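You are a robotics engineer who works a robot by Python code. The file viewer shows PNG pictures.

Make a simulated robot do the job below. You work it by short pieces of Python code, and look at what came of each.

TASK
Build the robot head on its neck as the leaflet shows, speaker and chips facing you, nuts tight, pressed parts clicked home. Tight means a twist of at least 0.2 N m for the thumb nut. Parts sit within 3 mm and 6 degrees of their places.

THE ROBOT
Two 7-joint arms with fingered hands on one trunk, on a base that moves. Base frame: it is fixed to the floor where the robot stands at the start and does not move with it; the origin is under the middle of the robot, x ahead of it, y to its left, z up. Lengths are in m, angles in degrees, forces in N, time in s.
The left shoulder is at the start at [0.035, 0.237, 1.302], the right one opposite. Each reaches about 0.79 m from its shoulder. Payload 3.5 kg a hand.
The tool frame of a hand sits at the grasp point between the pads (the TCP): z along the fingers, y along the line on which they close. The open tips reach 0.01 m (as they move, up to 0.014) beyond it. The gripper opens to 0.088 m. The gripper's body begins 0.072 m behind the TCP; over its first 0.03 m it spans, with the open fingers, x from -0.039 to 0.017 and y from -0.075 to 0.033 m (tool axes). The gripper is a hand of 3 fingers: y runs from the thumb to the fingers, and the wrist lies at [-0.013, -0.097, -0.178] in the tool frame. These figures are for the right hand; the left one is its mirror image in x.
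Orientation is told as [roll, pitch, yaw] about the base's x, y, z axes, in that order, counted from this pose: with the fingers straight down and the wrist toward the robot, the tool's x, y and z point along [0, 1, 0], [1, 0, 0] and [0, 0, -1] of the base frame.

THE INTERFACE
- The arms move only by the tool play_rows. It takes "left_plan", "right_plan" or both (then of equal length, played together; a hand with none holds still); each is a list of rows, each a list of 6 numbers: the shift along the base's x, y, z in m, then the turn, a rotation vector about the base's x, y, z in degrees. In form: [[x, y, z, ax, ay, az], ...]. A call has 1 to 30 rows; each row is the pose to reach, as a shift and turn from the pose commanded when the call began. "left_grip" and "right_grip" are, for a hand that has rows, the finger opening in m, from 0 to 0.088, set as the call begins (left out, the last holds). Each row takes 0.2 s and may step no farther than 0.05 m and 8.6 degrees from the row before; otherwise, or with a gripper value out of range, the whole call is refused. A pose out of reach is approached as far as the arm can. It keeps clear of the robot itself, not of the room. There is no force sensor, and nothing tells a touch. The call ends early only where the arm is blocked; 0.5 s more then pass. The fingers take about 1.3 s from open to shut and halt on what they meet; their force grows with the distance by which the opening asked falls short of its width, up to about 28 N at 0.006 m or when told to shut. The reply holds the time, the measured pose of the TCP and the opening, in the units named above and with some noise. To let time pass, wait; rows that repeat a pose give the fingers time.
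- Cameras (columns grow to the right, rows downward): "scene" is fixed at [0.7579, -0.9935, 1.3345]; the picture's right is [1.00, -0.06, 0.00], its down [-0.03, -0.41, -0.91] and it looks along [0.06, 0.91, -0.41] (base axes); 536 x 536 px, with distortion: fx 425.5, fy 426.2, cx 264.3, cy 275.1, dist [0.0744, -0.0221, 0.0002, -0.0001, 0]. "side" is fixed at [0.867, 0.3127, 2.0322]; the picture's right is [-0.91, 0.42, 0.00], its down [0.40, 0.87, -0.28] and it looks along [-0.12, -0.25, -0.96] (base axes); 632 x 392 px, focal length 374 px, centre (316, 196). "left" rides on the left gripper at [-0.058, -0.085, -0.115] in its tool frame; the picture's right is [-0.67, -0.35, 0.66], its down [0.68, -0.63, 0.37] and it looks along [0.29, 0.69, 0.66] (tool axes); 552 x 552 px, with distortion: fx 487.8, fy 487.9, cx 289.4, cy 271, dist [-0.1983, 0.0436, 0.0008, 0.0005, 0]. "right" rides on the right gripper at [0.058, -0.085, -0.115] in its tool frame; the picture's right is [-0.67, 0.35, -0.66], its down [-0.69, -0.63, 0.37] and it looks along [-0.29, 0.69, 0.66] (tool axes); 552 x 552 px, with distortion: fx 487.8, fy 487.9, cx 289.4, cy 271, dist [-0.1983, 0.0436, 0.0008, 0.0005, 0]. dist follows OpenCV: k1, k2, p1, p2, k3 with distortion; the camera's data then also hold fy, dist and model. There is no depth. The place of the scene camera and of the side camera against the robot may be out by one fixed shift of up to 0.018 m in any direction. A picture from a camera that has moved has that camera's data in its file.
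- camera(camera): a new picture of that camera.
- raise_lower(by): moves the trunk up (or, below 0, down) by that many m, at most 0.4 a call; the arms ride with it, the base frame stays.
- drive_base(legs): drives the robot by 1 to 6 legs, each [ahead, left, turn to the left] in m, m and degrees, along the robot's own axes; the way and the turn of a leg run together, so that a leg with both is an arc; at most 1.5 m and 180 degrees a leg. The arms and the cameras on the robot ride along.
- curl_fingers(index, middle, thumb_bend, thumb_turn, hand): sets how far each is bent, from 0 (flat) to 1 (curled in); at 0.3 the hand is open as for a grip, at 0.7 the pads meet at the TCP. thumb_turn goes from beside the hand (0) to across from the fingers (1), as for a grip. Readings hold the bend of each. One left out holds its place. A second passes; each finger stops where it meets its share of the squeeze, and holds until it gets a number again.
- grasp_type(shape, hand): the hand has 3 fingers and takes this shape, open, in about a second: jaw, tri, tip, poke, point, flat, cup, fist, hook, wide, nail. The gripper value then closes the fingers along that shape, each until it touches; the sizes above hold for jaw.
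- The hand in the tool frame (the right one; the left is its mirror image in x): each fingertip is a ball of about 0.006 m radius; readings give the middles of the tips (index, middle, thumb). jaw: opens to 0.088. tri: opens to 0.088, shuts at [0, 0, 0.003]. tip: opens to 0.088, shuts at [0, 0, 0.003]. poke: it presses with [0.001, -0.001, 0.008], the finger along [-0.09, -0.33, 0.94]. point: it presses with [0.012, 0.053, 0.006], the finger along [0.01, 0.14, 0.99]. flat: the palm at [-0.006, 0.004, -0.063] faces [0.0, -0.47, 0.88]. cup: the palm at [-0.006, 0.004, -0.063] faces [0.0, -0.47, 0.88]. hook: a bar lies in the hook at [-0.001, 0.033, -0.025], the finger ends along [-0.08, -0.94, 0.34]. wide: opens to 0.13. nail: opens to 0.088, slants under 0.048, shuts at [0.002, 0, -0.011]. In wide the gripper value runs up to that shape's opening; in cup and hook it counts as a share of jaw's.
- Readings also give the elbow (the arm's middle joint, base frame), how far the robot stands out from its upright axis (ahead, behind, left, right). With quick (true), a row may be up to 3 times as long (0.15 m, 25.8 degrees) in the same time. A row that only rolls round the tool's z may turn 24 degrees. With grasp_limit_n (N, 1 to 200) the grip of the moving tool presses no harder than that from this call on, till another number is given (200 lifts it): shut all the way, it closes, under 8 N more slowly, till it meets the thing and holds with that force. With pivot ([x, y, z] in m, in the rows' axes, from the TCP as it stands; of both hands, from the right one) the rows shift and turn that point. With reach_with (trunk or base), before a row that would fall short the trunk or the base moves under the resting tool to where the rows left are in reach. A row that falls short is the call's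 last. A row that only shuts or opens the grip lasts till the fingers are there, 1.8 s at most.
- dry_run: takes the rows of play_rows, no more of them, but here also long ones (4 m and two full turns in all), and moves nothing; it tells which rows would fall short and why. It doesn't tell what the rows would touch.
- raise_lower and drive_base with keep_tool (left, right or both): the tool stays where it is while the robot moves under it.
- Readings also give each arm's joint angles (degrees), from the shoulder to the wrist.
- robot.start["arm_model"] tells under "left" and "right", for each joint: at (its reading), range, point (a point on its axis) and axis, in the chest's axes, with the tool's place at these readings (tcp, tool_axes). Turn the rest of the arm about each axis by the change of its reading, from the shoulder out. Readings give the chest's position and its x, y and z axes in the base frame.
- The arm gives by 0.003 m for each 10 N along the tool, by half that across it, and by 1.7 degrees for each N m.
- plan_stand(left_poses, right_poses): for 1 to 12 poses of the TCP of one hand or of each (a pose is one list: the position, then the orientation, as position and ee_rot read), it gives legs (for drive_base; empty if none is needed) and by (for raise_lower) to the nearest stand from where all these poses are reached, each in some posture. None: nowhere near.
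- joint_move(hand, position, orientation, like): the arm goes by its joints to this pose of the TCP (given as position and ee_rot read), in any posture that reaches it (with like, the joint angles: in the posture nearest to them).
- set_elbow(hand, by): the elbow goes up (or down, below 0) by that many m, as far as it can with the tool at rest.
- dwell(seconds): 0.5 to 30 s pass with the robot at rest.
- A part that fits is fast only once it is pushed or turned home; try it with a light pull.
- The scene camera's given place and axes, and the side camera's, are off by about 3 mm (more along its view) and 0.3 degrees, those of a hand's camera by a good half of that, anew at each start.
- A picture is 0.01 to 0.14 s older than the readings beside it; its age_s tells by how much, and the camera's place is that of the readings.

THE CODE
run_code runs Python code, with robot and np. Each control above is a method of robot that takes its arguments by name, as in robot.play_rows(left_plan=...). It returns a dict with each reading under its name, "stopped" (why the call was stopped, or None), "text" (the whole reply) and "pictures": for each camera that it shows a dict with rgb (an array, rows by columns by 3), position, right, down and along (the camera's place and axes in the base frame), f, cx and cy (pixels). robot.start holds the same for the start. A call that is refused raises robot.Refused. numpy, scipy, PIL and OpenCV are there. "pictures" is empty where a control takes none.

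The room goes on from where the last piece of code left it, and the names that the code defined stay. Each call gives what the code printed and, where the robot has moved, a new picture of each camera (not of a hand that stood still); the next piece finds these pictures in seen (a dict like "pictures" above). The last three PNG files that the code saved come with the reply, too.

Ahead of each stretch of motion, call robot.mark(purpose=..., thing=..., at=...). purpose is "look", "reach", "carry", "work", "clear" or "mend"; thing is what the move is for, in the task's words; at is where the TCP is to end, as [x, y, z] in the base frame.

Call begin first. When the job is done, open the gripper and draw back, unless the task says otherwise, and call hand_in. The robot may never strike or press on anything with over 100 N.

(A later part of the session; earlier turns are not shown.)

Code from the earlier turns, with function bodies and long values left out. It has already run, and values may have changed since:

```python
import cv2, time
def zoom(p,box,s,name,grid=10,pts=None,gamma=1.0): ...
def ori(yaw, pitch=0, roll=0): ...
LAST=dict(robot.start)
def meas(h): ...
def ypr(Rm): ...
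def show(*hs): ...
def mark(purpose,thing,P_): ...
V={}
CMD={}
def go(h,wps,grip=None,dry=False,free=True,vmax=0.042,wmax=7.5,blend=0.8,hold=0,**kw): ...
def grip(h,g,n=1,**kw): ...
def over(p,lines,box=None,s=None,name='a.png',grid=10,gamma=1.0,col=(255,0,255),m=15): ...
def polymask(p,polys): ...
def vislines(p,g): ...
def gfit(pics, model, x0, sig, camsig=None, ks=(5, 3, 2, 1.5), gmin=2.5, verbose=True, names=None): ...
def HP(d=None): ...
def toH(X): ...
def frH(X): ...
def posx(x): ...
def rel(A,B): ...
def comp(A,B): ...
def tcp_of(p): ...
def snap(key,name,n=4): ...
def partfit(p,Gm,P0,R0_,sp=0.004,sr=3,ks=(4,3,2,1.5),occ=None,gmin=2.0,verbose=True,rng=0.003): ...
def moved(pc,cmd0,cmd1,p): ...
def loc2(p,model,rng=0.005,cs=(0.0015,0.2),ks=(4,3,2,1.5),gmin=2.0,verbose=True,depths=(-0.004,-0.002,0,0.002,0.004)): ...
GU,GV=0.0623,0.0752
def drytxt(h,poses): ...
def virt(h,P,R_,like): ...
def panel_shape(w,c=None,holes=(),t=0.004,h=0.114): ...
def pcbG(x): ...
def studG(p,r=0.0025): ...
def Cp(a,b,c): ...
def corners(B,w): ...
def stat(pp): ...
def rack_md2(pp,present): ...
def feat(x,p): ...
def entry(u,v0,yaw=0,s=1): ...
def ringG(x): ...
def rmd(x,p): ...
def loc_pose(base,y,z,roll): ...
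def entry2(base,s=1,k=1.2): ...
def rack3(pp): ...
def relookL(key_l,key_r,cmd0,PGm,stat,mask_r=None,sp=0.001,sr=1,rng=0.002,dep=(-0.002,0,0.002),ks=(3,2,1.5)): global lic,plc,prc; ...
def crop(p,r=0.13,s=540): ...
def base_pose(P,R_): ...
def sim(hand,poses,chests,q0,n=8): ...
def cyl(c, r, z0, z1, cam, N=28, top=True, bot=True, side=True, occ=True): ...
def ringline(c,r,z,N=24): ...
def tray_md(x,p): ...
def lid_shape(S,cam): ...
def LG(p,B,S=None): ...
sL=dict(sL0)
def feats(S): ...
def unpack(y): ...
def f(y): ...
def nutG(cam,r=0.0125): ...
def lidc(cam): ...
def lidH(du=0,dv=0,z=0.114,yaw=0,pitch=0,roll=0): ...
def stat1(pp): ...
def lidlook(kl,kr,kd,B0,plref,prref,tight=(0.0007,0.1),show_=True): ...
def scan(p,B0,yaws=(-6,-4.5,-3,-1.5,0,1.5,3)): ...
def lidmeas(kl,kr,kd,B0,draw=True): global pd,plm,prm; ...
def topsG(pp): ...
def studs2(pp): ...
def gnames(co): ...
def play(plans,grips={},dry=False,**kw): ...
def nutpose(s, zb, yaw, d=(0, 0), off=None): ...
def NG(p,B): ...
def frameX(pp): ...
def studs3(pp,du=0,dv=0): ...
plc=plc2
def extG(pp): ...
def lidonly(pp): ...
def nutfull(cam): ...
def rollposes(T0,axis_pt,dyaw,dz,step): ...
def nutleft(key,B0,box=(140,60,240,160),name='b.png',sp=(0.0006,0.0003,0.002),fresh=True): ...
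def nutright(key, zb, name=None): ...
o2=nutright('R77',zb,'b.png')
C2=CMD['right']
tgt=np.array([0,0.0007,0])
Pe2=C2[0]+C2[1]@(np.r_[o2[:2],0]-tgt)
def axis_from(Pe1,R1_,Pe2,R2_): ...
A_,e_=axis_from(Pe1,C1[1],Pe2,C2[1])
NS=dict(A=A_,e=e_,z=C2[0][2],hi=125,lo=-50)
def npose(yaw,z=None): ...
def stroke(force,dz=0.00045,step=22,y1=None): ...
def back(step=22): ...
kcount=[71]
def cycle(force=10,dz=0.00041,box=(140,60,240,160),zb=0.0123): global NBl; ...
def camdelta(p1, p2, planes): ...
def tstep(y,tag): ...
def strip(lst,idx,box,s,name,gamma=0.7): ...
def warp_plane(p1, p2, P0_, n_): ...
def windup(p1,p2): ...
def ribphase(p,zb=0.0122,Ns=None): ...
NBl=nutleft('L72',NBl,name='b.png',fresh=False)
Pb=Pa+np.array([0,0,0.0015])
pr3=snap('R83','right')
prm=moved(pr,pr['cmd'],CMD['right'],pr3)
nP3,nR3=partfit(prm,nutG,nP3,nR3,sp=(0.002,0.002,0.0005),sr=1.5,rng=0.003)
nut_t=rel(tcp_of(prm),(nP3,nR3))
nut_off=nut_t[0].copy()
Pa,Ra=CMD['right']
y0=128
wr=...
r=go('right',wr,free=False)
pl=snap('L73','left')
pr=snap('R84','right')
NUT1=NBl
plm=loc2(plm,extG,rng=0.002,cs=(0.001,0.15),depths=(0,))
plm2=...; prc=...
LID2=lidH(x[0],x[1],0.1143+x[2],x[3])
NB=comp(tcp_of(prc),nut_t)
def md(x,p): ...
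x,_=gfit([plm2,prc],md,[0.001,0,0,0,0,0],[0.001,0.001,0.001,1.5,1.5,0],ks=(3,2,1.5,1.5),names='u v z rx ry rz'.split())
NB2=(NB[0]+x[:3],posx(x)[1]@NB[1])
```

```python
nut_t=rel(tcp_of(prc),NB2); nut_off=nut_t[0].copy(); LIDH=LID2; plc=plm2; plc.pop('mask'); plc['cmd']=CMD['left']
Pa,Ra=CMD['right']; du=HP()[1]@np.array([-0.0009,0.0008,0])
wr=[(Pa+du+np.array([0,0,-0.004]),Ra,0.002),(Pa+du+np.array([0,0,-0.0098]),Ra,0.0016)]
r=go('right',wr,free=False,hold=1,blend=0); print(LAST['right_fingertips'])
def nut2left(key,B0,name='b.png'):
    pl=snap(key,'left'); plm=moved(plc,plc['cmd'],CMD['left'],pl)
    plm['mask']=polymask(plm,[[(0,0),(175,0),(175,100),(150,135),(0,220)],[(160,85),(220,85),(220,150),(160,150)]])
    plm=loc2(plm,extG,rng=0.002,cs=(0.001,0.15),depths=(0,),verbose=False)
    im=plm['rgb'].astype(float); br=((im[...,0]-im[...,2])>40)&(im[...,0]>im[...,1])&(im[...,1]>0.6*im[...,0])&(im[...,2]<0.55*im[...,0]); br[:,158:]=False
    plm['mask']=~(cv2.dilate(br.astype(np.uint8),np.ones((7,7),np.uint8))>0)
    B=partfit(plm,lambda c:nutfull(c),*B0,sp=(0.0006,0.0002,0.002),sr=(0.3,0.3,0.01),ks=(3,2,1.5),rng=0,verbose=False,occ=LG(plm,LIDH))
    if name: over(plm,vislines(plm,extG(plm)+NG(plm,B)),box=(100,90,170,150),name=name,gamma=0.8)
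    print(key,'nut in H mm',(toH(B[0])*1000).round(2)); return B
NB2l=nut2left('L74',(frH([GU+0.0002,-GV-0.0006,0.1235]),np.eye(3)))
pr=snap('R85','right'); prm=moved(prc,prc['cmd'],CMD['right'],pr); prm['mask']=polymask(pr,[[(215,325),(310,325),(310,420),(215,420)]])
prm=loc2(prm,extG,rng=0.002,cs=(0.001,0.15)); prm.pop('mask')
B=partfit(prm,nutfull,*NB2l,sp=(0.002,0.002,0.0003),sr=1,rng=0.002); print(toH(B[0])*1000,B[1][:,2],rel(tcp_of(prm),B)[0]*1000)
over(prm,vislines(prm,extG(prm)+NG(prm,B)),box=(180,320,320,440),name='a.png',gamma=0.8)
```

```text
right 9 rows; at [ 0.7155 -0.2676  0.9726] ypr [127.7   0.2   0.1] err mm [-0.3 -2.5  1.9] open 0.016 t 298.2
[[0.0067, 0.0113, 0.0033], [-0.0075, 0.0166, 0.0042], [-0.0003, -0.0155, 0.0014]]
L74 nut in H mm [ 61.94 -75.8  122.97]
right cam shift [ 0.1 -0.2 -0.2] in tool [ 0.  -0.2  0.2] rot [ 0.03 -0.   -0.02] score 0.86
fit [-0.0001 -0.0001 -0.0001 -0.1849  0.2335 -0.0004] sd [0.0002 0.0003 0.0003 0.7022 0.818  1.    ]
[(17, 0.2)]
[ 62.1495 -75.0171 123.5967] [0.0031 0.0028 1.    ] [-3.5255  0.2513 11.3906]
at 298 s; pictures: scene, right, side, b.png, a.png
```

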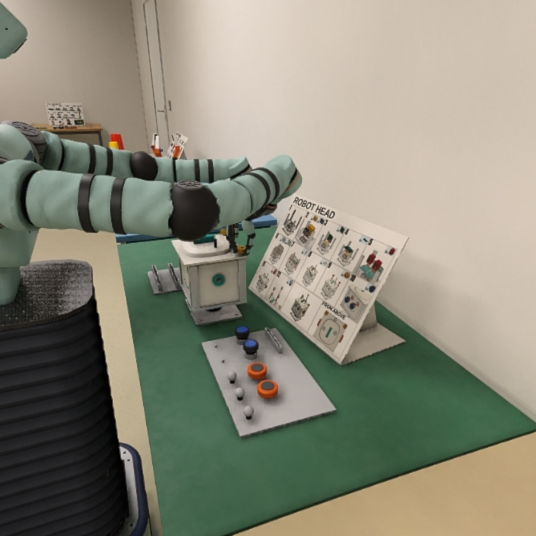

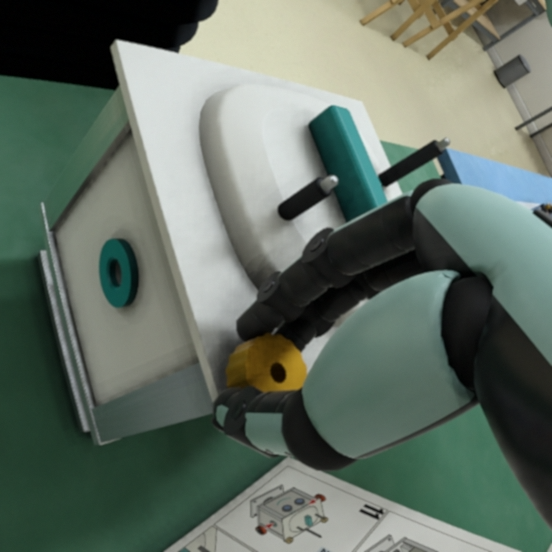

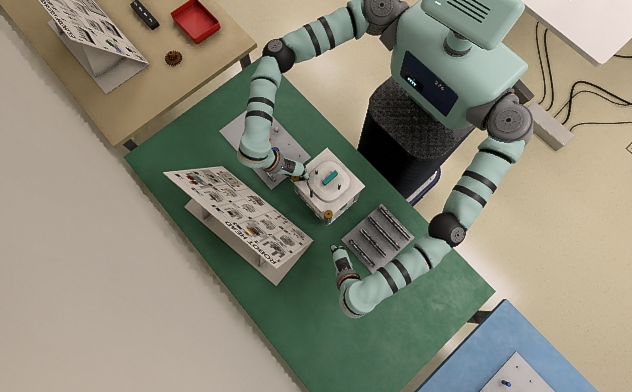

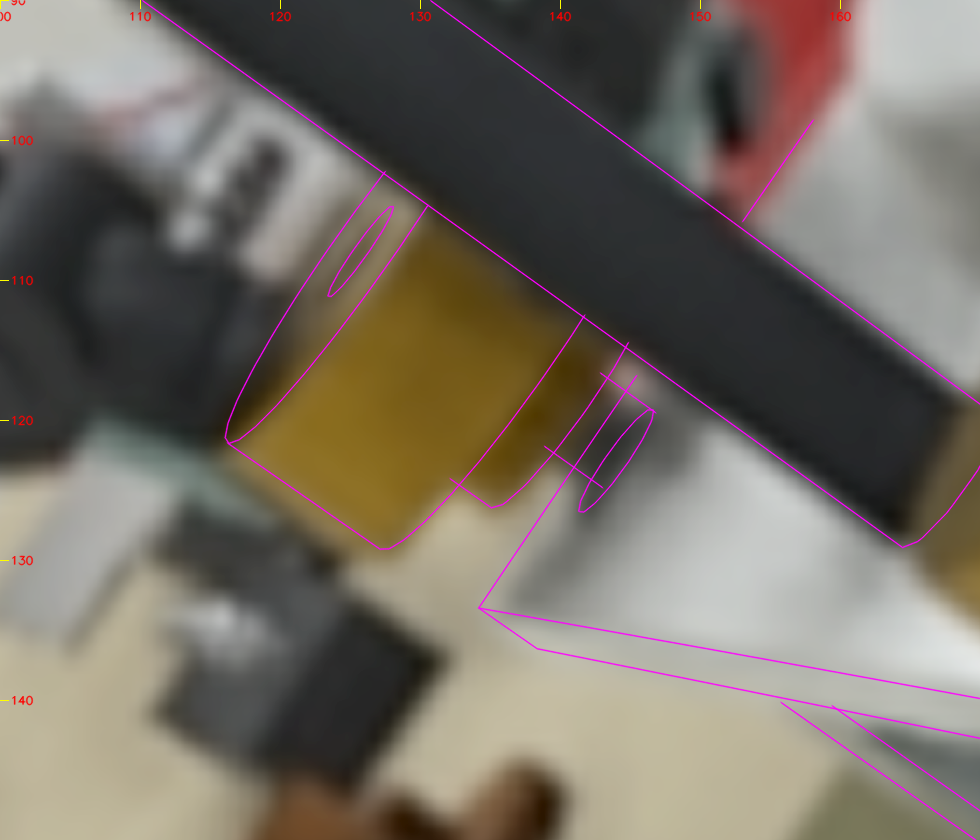

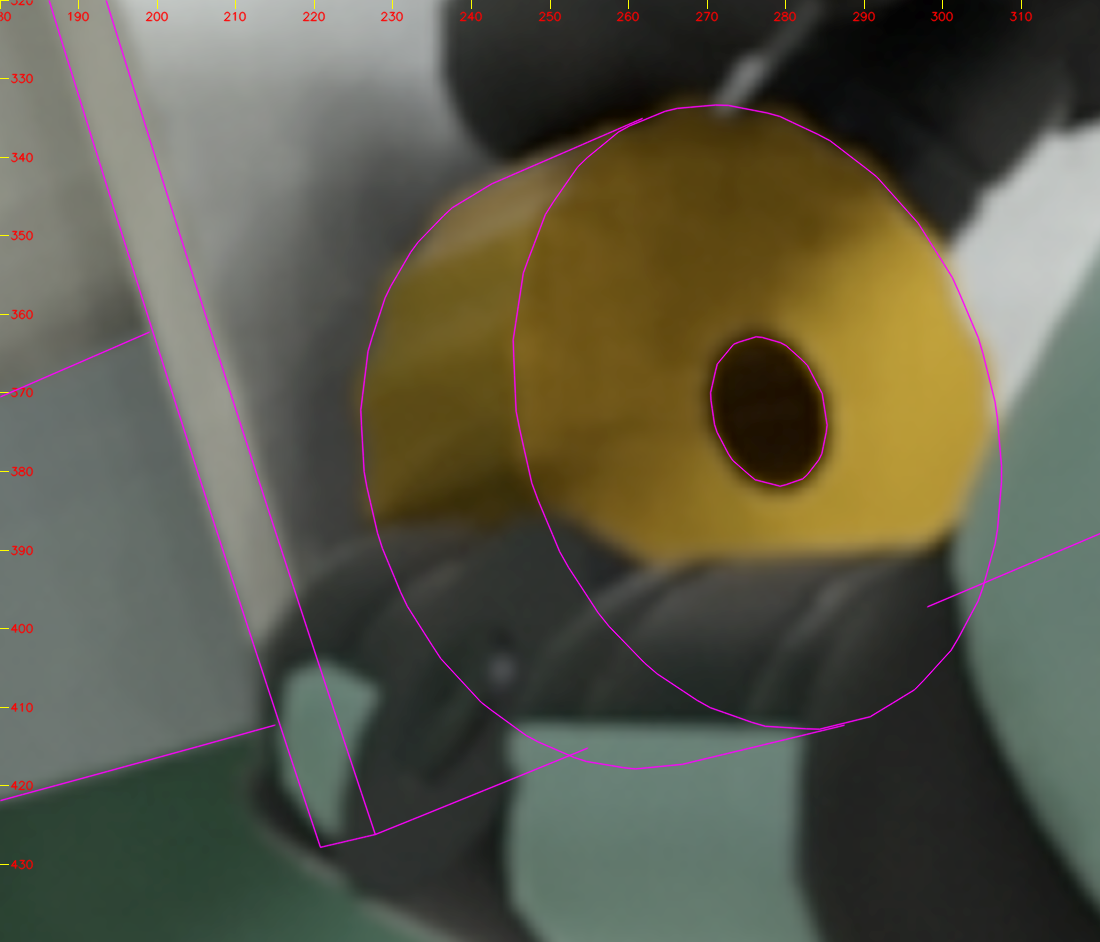

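```python
Pa,Ra=CMD['right']; ax=Pa+Ra@np.array([-0.0042,0,0]); mark('work','second thumb nut',Pa)
ps=rollposes(CMD['right'],ax,-176,-0.0008,12)
r=play({'right':ps},dry=True); assert 'every row' in r['text']
r=play({'right':ps}); show('right'); print(LAST['right_fingertips'])
NB2l=nut2left('L75',(NB2l[0]-np.array([0,0,0.0004]),np.eye(3)))
r=grip('right',0.031,n=1)
o1=nutright('R86',0.0113,'a.png'); C1=CMD['right']
```

```text
every row is in reach
right fingertips at the last pose, as now bent (base frame): [[0.779, -0.046, 0.969], [0.776, -0.06, 0.968], [0.752, -0.038, 0.97]]
right [ 0.7225 -0.2604  0.9729] ypr [-48.1   0.1   0.1] open 0.017 q [106.2, 35.9, -96.3, 95.7, 110.6, -113.4, 168.3] elb [ 0.559 -0.46   1.248]
t 301.6 base [ 0.1955 -0.1847] 0.6 chest [ 0.2067 -0.1843  1.1695]
[[0.0089, 0.0119, 0.0026], [-0.0069, 0.0149, 0.0044], [-0.0003, -0.0155, 0.0014]]
L75 nut in H mm [ 61.85 -75.8  122.42]
right open 0.0312 at [ 0.7214 -0.2626  0.974 ] ypr [-48.1   0.1  -0. ] tips [[0.0082, 0.0207, 0.0028], [-0.0066, 0.0218, 0.0032], [0.0, -0.0231, 0.0028]] t 302.8
R86 nut in tool mm [-2.16 -0.21 11.15]
at 303 s; pictures: scene, right, side, b.png, a.png
```

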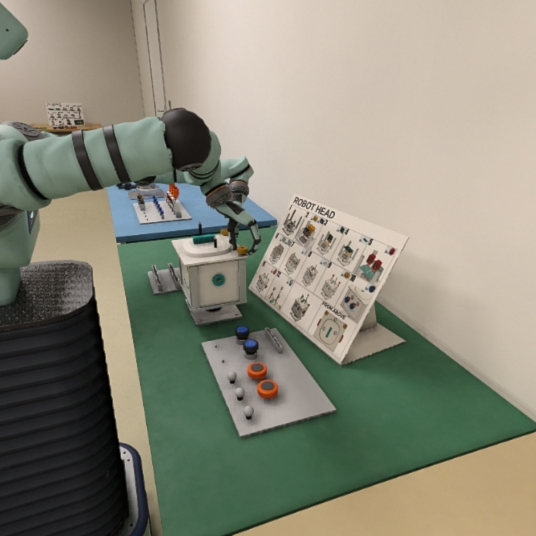

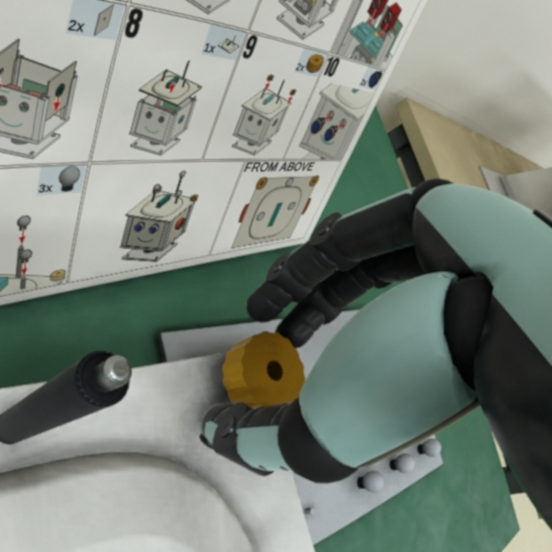

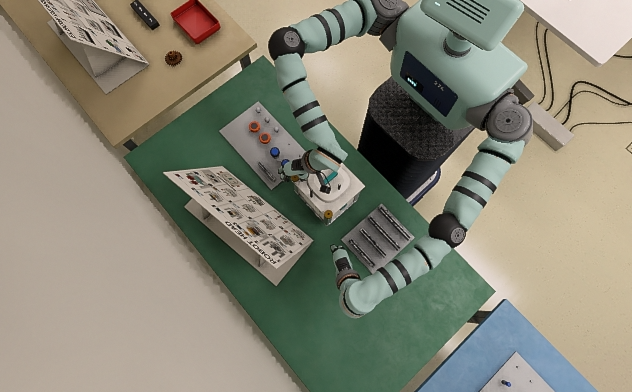

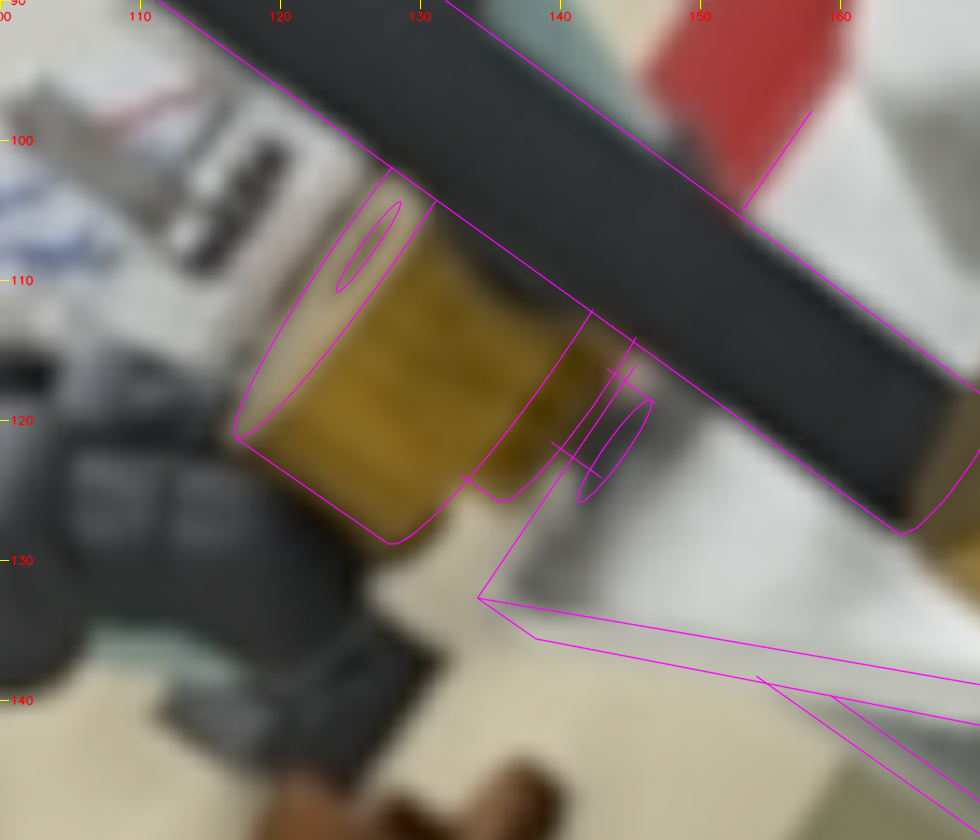

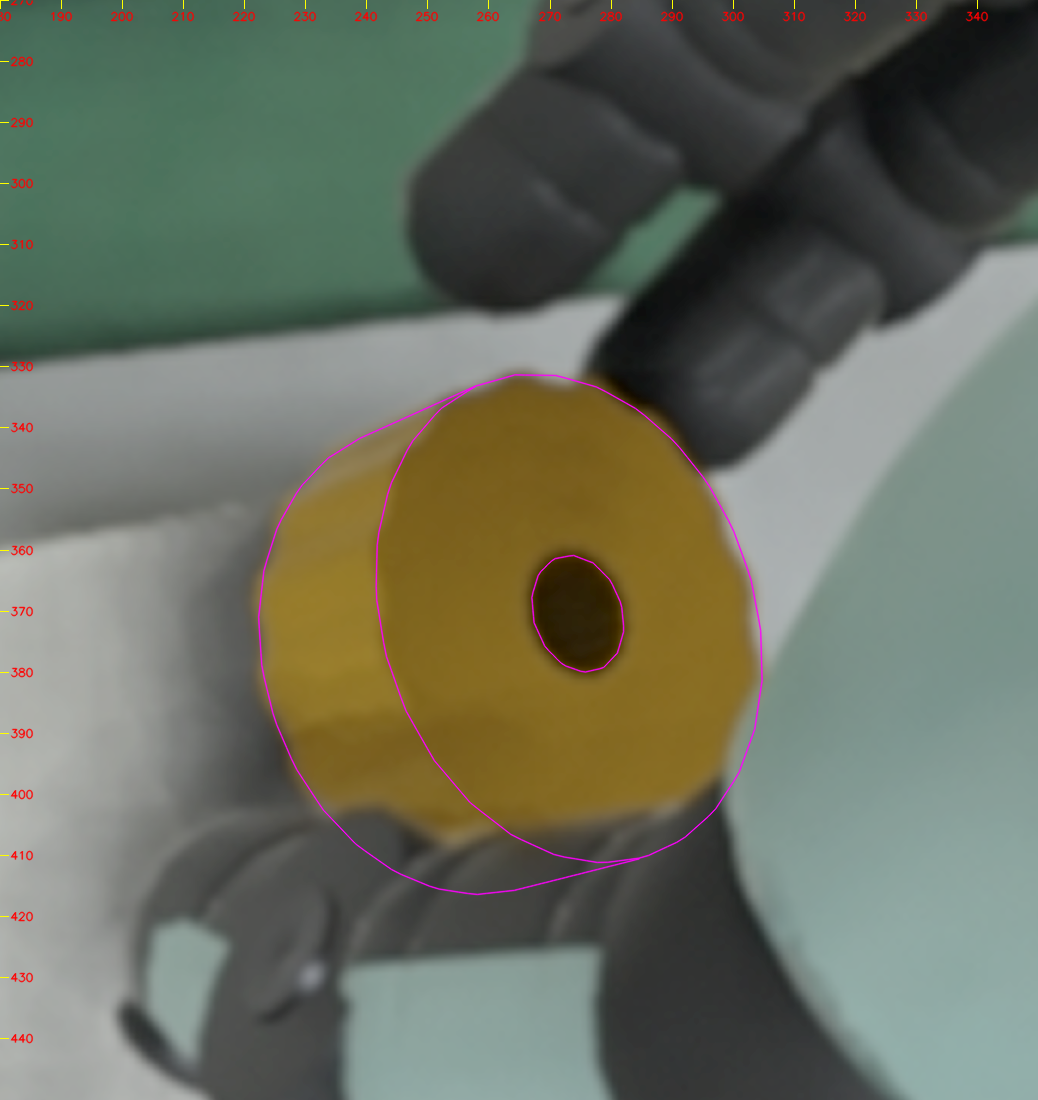

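```python
Pe1=C1[0]+C1[1]@(np.r_[o1[:2],0]-tgt)
NS.update(A=Pe1[:2]+C1[1][:2,:2]@e_,e=e_,z=C1[0][2]+0.0011,hi=129,lo=-49,cur=-48)
ps=[npose(-48+177*(i+1)/8) for i in range(8)]
r=play({'right':ps},dry=True); assert 'every row' in r['text']
play({'right':ps}); NS['cur']=129
o2=nutright('R87',0.0123,'a.png'); C2=CMD['right']
Pe2=C2[0]+C2[1]@(np.r_[o2[:2],0]-tgt); A_,e2_=axis_from(Pe1,C1[1],Pe2,C2[1]); print(A_,e2_*1000,(Pe2-C2[0])*1000)
if np.linalg.norm(Pe2-C2[0])>0.0009: NS.update(A=A_,e=e2_)
def cyc2(first=False):
    global NB2l
    if not first: back(step=23.2)
    stroke(10,dz=0.00048,step=23.2); kcount[0]+=1; z0=toH(NB2l[0])[2]
    NB2l=nut2left('Ln%d'%kcount[0],(NB2l[0]-np.array([0,0,0.0004]),np.eye(3)))
    o=nutright('Rn%d'%kcount[0],0.0123,'a.png'); return z0-toH(NB2l[0])[2],o
for i in range(6):
    d,o=cyc2(i==0)
    if d<0.00005 or np.hypot(o[0],o[1]-0.0007)>0.0025: print('stop'); break
```

```text
every row is in reach
right fingertips at the last pose, as now bent (base frame): [[0.741, -0.044, 0.97], [0.748, -0.031, 0.97], [0.781, -0.063, 0.97]]
Traceback (most recent call last):
  File "code206", line 5, in <module>
    play({'right':ps}); NS['cur']=129
    ~~~~^^^^^^^^^^^^^^
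  File "code173", line 6, in play
    return _play1(plans,grips,dry,**kw)
  File "code99", line 5, in play
    r=_play0(plans,grips,dry,**kw)
  File "code19", line 13, in play
    r=upd(robot.play_rows(**a,**kw))
          ~~~~~~~~~~~~~~~^^^^^^^^^^
Refused: row 1 steps farther than a row can; nothing moved
at 303 s; pictures: scene, side
```

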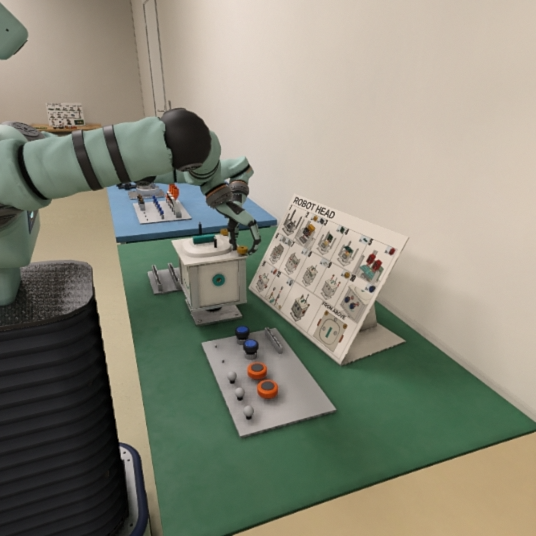

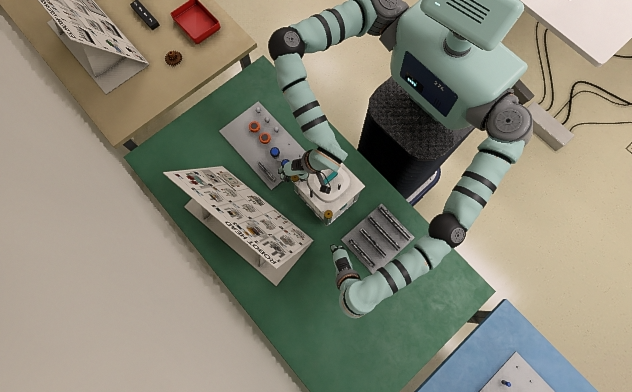

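```python
ps=[npose(-40)]+[npose(-40+169*(i+1)/8) for i in range(8)]
play({'right':ps}); NS['cur']=129
o2=nutright('R87',0.0123,'a.png'); C2=CMD['right']
Pe2=C2[0]+C2[1]@(np.r_[o2[:2],0]-tgt); A_,e2_=axis_from(Pe1,C1[1],Pe2,C2[1]); print(A_,e2_*1000,(Pe2-C2[0])*1000)
if np.linalg.norm(Pe2-C2[0])>0.0009: NS.update(A=A_,e=e2_)
def cyc2(first=False):
    global NB2l
    if not first: back(step=23.2)
    stroke(10,dz=0.00048,step=23.2); kcount[0]+=1; z0=toH(NB2l[0])[2]
    NB2l=nut2left('Ln%d'%kcount[0],(NB2l[0]-np.array([0,0,0.0004]),np.eye(3)))
    o=nutright('Rn%d'%kcount[0],0.0123,'a.png'); return z0-toH(NB2l[0])[2],o
for i in range(6):
    d,o=cyc2(i==0)
    if d<0.00005 or np.hypot(o[0],o[1]-0.0007)>0.0025: print('stop'); break
```

```text
R87 nut in tool mm [-0.15 -0.07 12.94]
[ 0.7194 -0.2617] [-1.2003  0.5654] [ 0.603  -0.4987  0.    ]
stroke: open 0.0174 yaw [-49.3   0.1   0.4] [[8.3, 14.7, 2.5], [-8.9, 15.3, 3.5], [0.4, -16.5, 1.4]] t 307.7
Ln79 nut in H mm [ 62.08 -75.8  121.92]
Rn79 nut in tool mm [-0.03  0.8  12.5 ]
stroke: open 0.0168 yaw [-49.3   0.2   0.4] [[7.0, 12.8, 4.3], [-8.3, 15.3, 4.3], [-0.4, -15.9, 2.3]] t 313.9
Ln80 nut in H mm [ 62.21 -75.8  121.47]
Rn80 nut in tool mm [-0.32  0.6  12.37]
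stroke: open 0.0169 yaw [-49.1   0.    0.3] [[8.0, 11.5, 3.3], [-6.6, 14.2, 3.4], [2.4, -15.4, 2.8]] t 319.9
Ln81 nut in H mm [ 62.08 -75.8  120.96]
Rn81 nut in tool mm [-0.62  0.41 12.49]
stroke: open 0.0181 yaw [-49.3   0.3  -0.1] [[7.4, 13.4, 3.4], [-7.9, 14.5, 2.8], [0.2, -14.8, 2.7]] t 325.7
Ln82 nut in H mm [ 62.05 -75.79 120.47]
Rn82 nut in tool mm [ 0.    1.23 12.02]
stroke: open 0.0151 yaw [-49.3   0.1   0.2] [[8.0, 13.6, 4.3], [-7.3, 16.3, 4.3], [0.7, -14.6, 2.9]] t 331.6
Ln83 nut in H mm [ 62.03 -75.79 120.14]
Rn83 nut in tool mm [-1.04  0.93 11.88]
stroke: open 0.0177 yaw [-49.2   0.2   0.4] [[8.2, 13.1, 4.6], [-6.8, 15.5, 2.6], [1.0, -15.5, 1.1]] t 337.3
Ln84 nut in H mm [ 61.92 -75.79 119.55]
Rn84 nut in tool mm [-0.82  1.21 12.04]
at 337 s; pictures: scene, right, side, b.png, a.png
```

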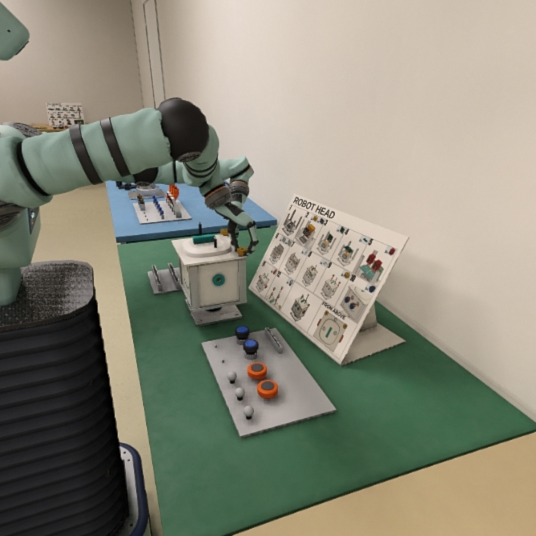

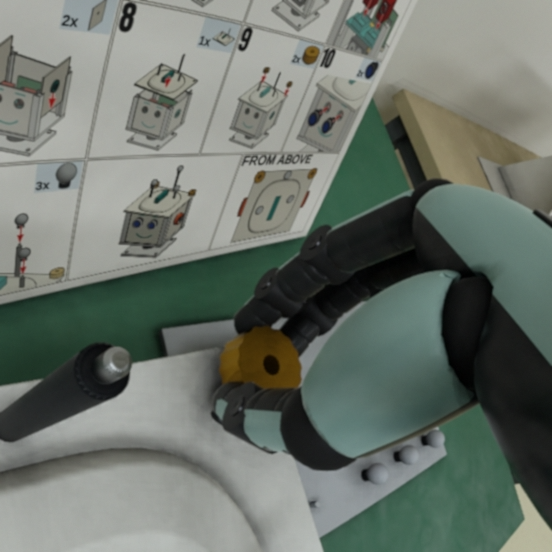

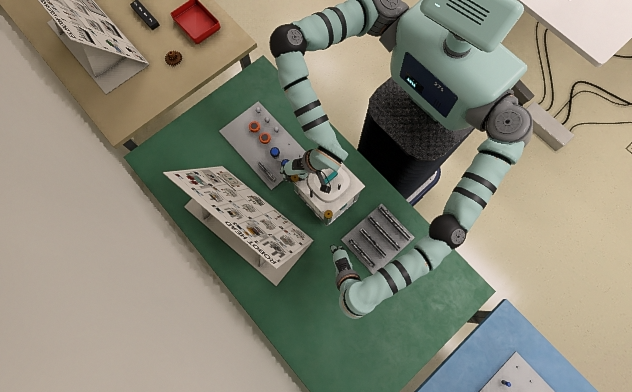

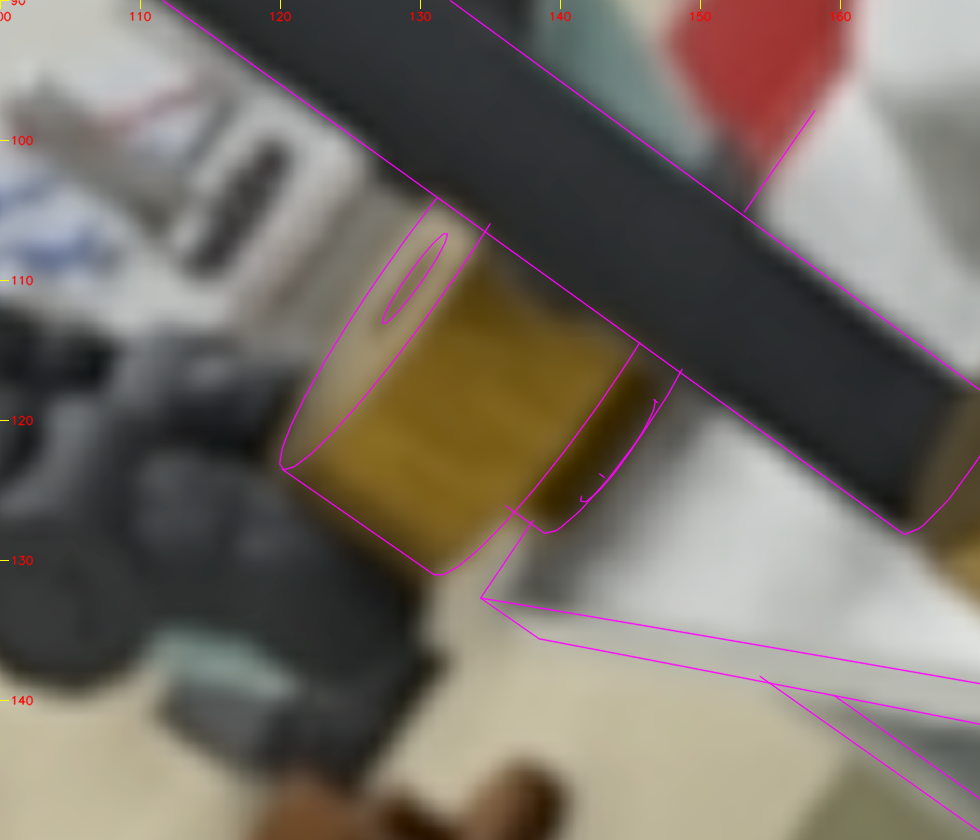

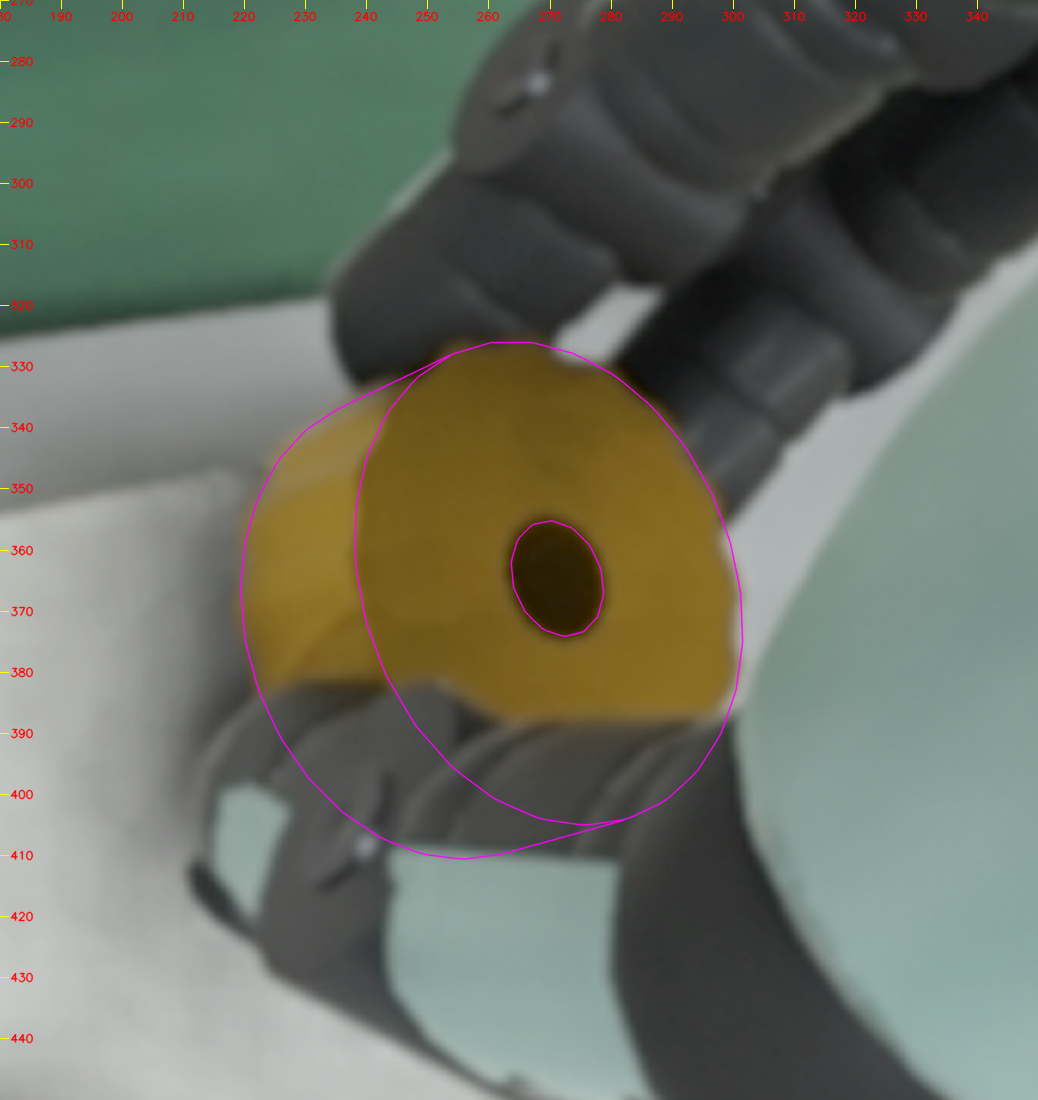

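```python
d,o=cyc2(); print(d*1000); print(np.round(ribphase(V['Rn%d'%kcount[0]]),2))
for k in range(79,kcount[0]+1): print(k,np.round(ribphase(V['Rn%d'%k]),2))
```

```text
stroke: open 0.0184 yaw [-49.1  -0.1   0.4] [[8.7, 11.9, 2.8], [-7.2, 16.1, 4.0], [1.0, -15.1, 2.1]] t 343.1
Ln85 nut in H mm [ 61.88 -75.78 119.14]
Rn85 nut in tool mm [-1.45  0.54 11.73]
0.4169239857917395
[14.13  0.04]
79 [4.81 0.06]
80 [11.08  0.03]
81 [0.76 0.11]
82 [15.94  0.08]
83 [2.94 0.1 ]
84 [8.01 0.1 ]
85 [14.13  0.04]
at 343 s; pictures: scene, side, b.png, a.png
```

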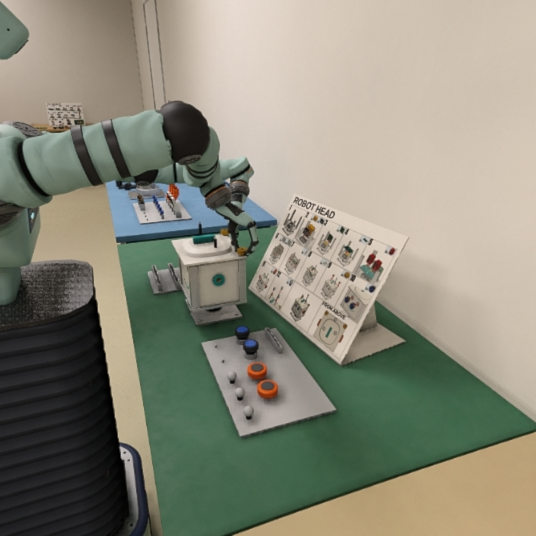

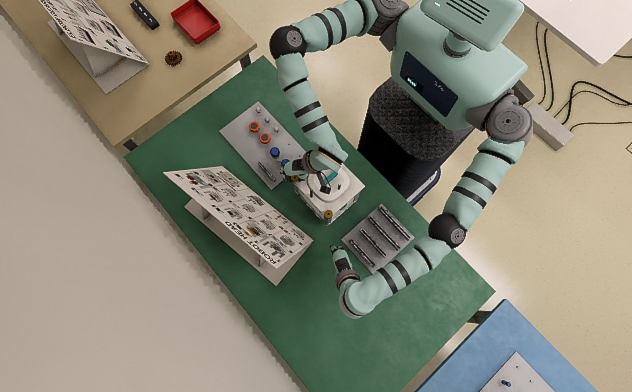

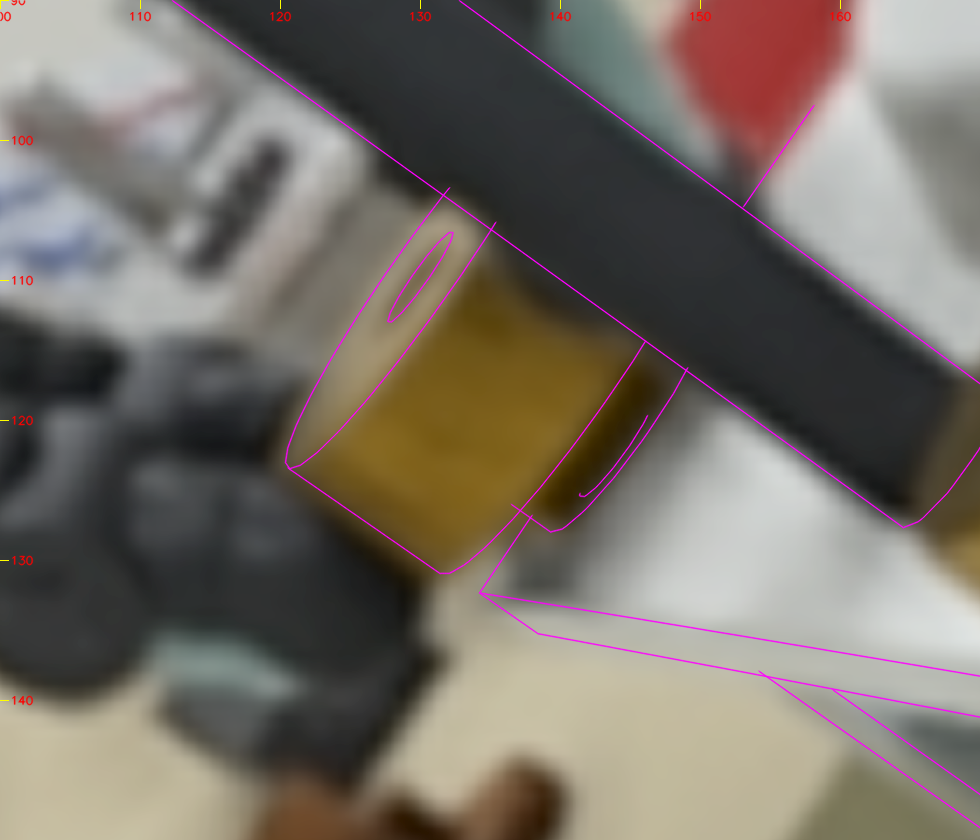

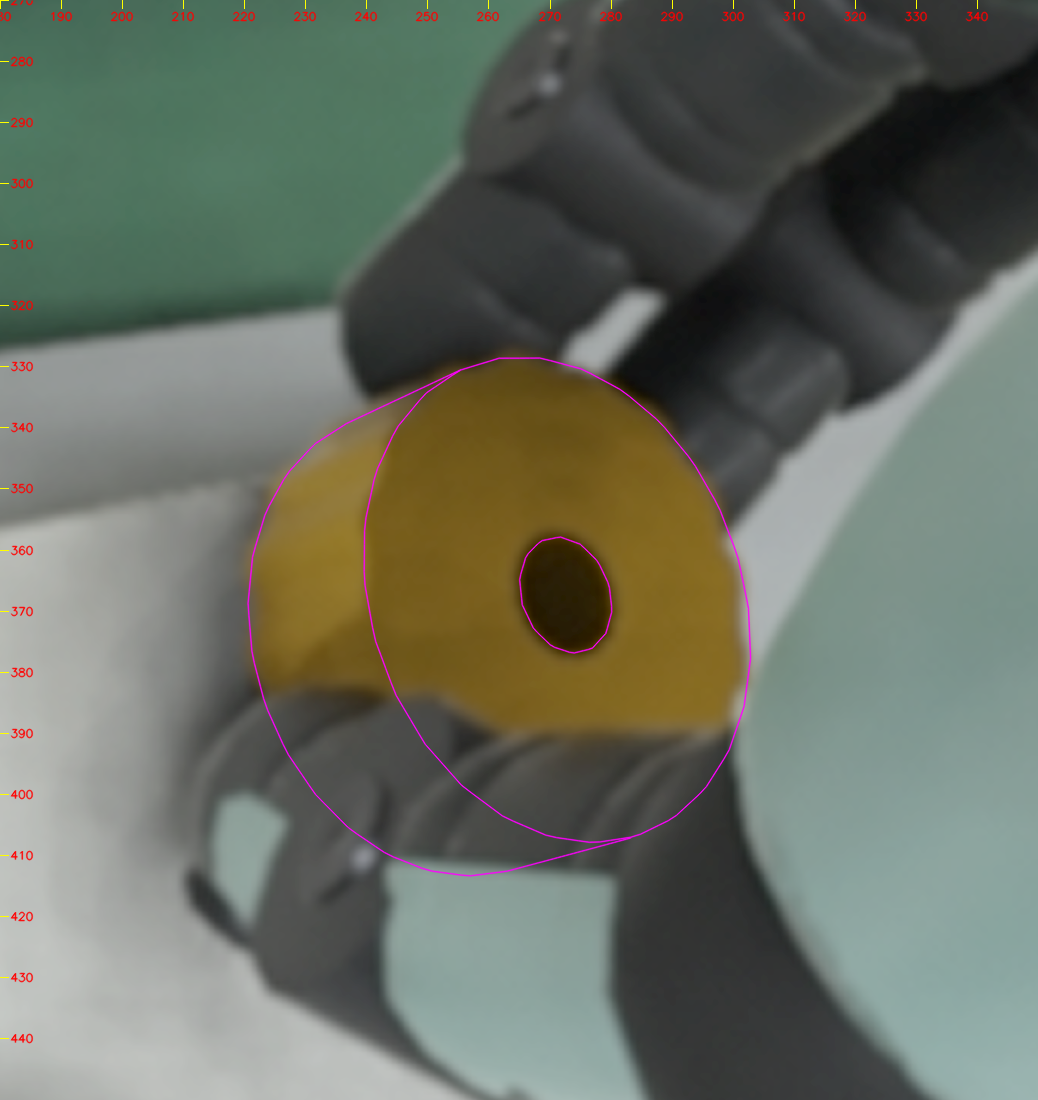

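```python
back(step=23.2); p0=snap('R88a','right'); print(np.round(ribphase(p0),2))
stroke(14,dz=0.0001,step=18.5,y1=0)
pa=snap('R88','right'); print(np.round(ribphase(pa),2))
NB2l=nut2left('L86',(NB2l[0]-np.array([0,0,0.0002]),np.eye(3)))
zoom(pa,(180,270,350,450),5,'a.png',gamma=0.7)
```

```text
[17.34  0.12]
stroke: open 0.0174 yaw [0.  0.1 0.1] [[7.3, 14.0, 3.4], [-7.8, 14.8, 2.1], [-0.4, -14.7, 2.8]] t 348.8
[9.92 0.05]
L86 nut in H mm [ 61.73 -75.77 118.94]
at 349 s; pictures: scene, right, side, b.png, a.png
```

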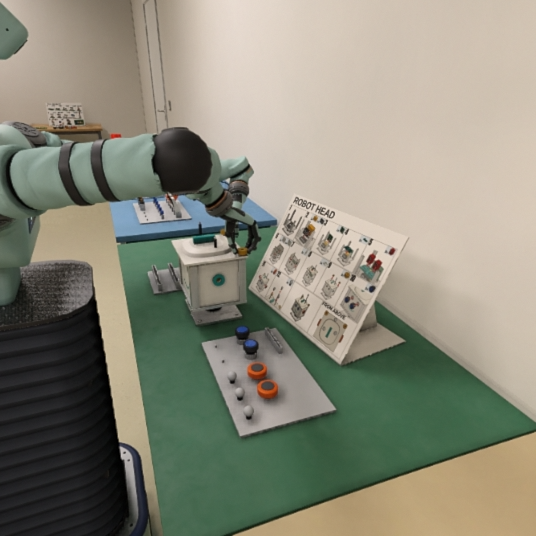

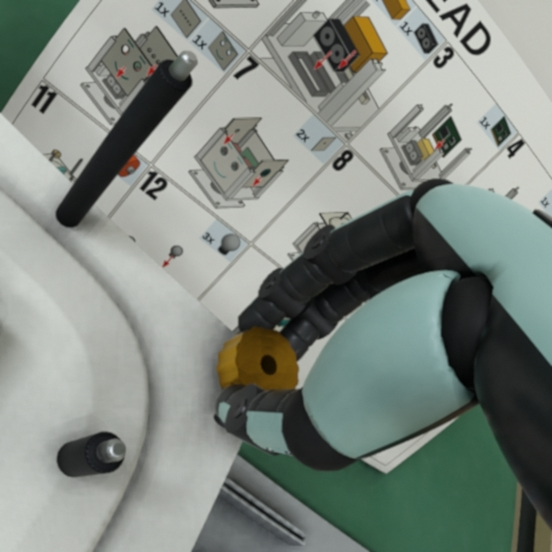

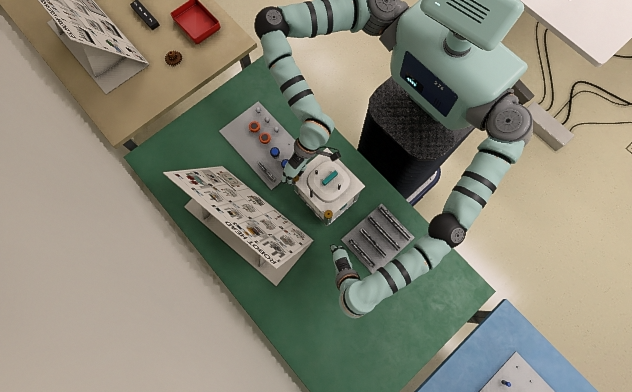

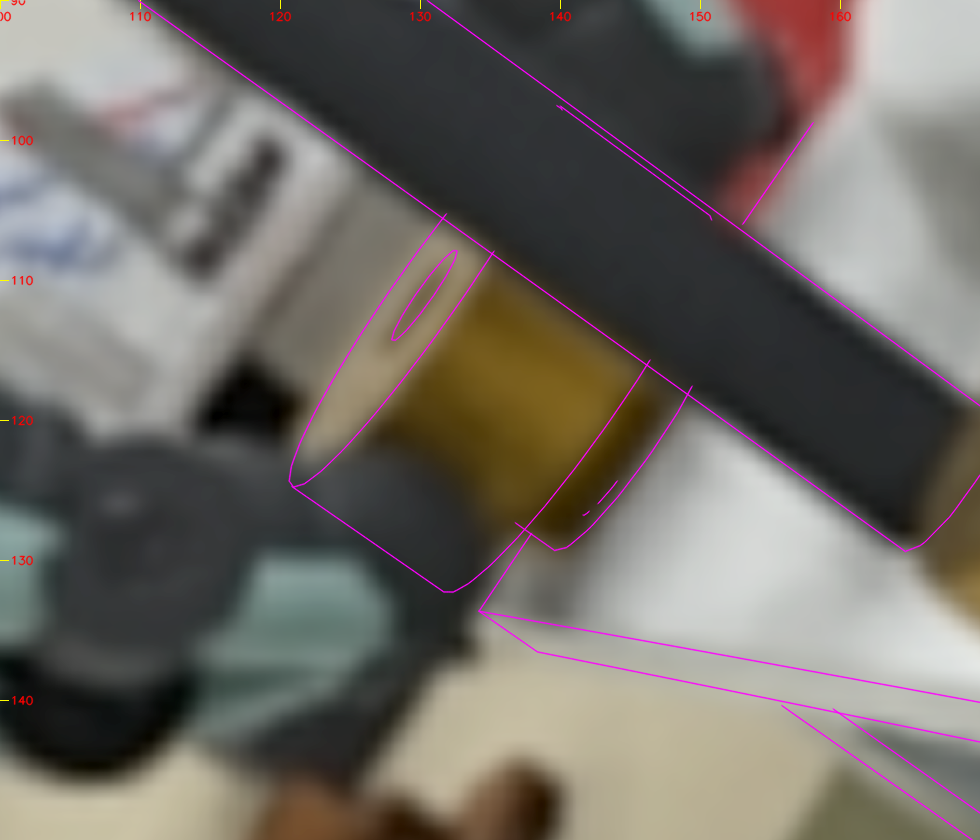

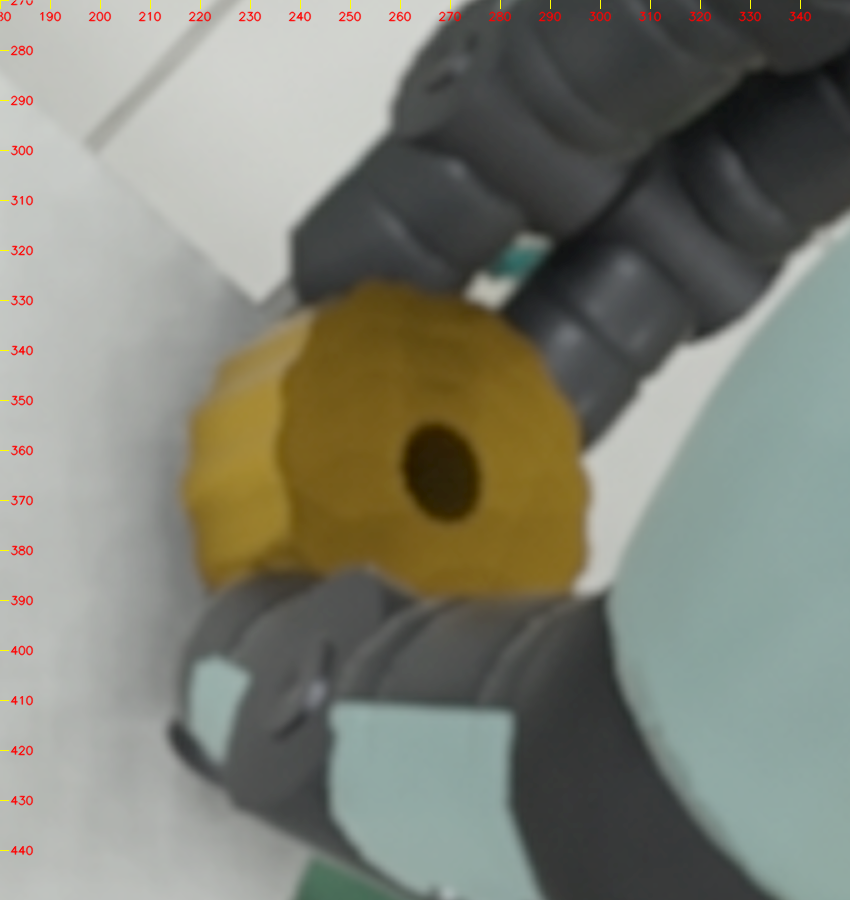

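```python
TS_=[]
for i,y in enumerate((-24,-48)):
    y0=NS['cur']; play({'right':[npose(y0+(y-y0)*(k+1)/3) for k in range(3)]}); NS['cur']=y
    p=snap('Ru%d'%i,'right'); TS_.append((y,p)); print(y,ypr(meas('right')[1]).round(1),(np.array(LAST['right_fingertips'])*1000).round(1).tolist(),np.round(ribphase(p),2))
strip([(0,V['R88a']),(0,V['R88'])]+TS_,1,(190,280,340,450),3.4,'b.png')
```

```text
-24 [-24.3   0.2   0.1] [[7.4, 13.1, 2.9], [-7.4, 14.6, 2.5], [-1.3, -14.4, 2.9]] [14.94  0.05]
-48 [-47.9   0.1  -0.2] [[7.4, 13.1, 2.9], [-7.4, 14.6, 2.5], [-1.8, -15.0, 1.8]] [19.85  0.06]
at 351 s; pictures: scene, right, side, b.png
```

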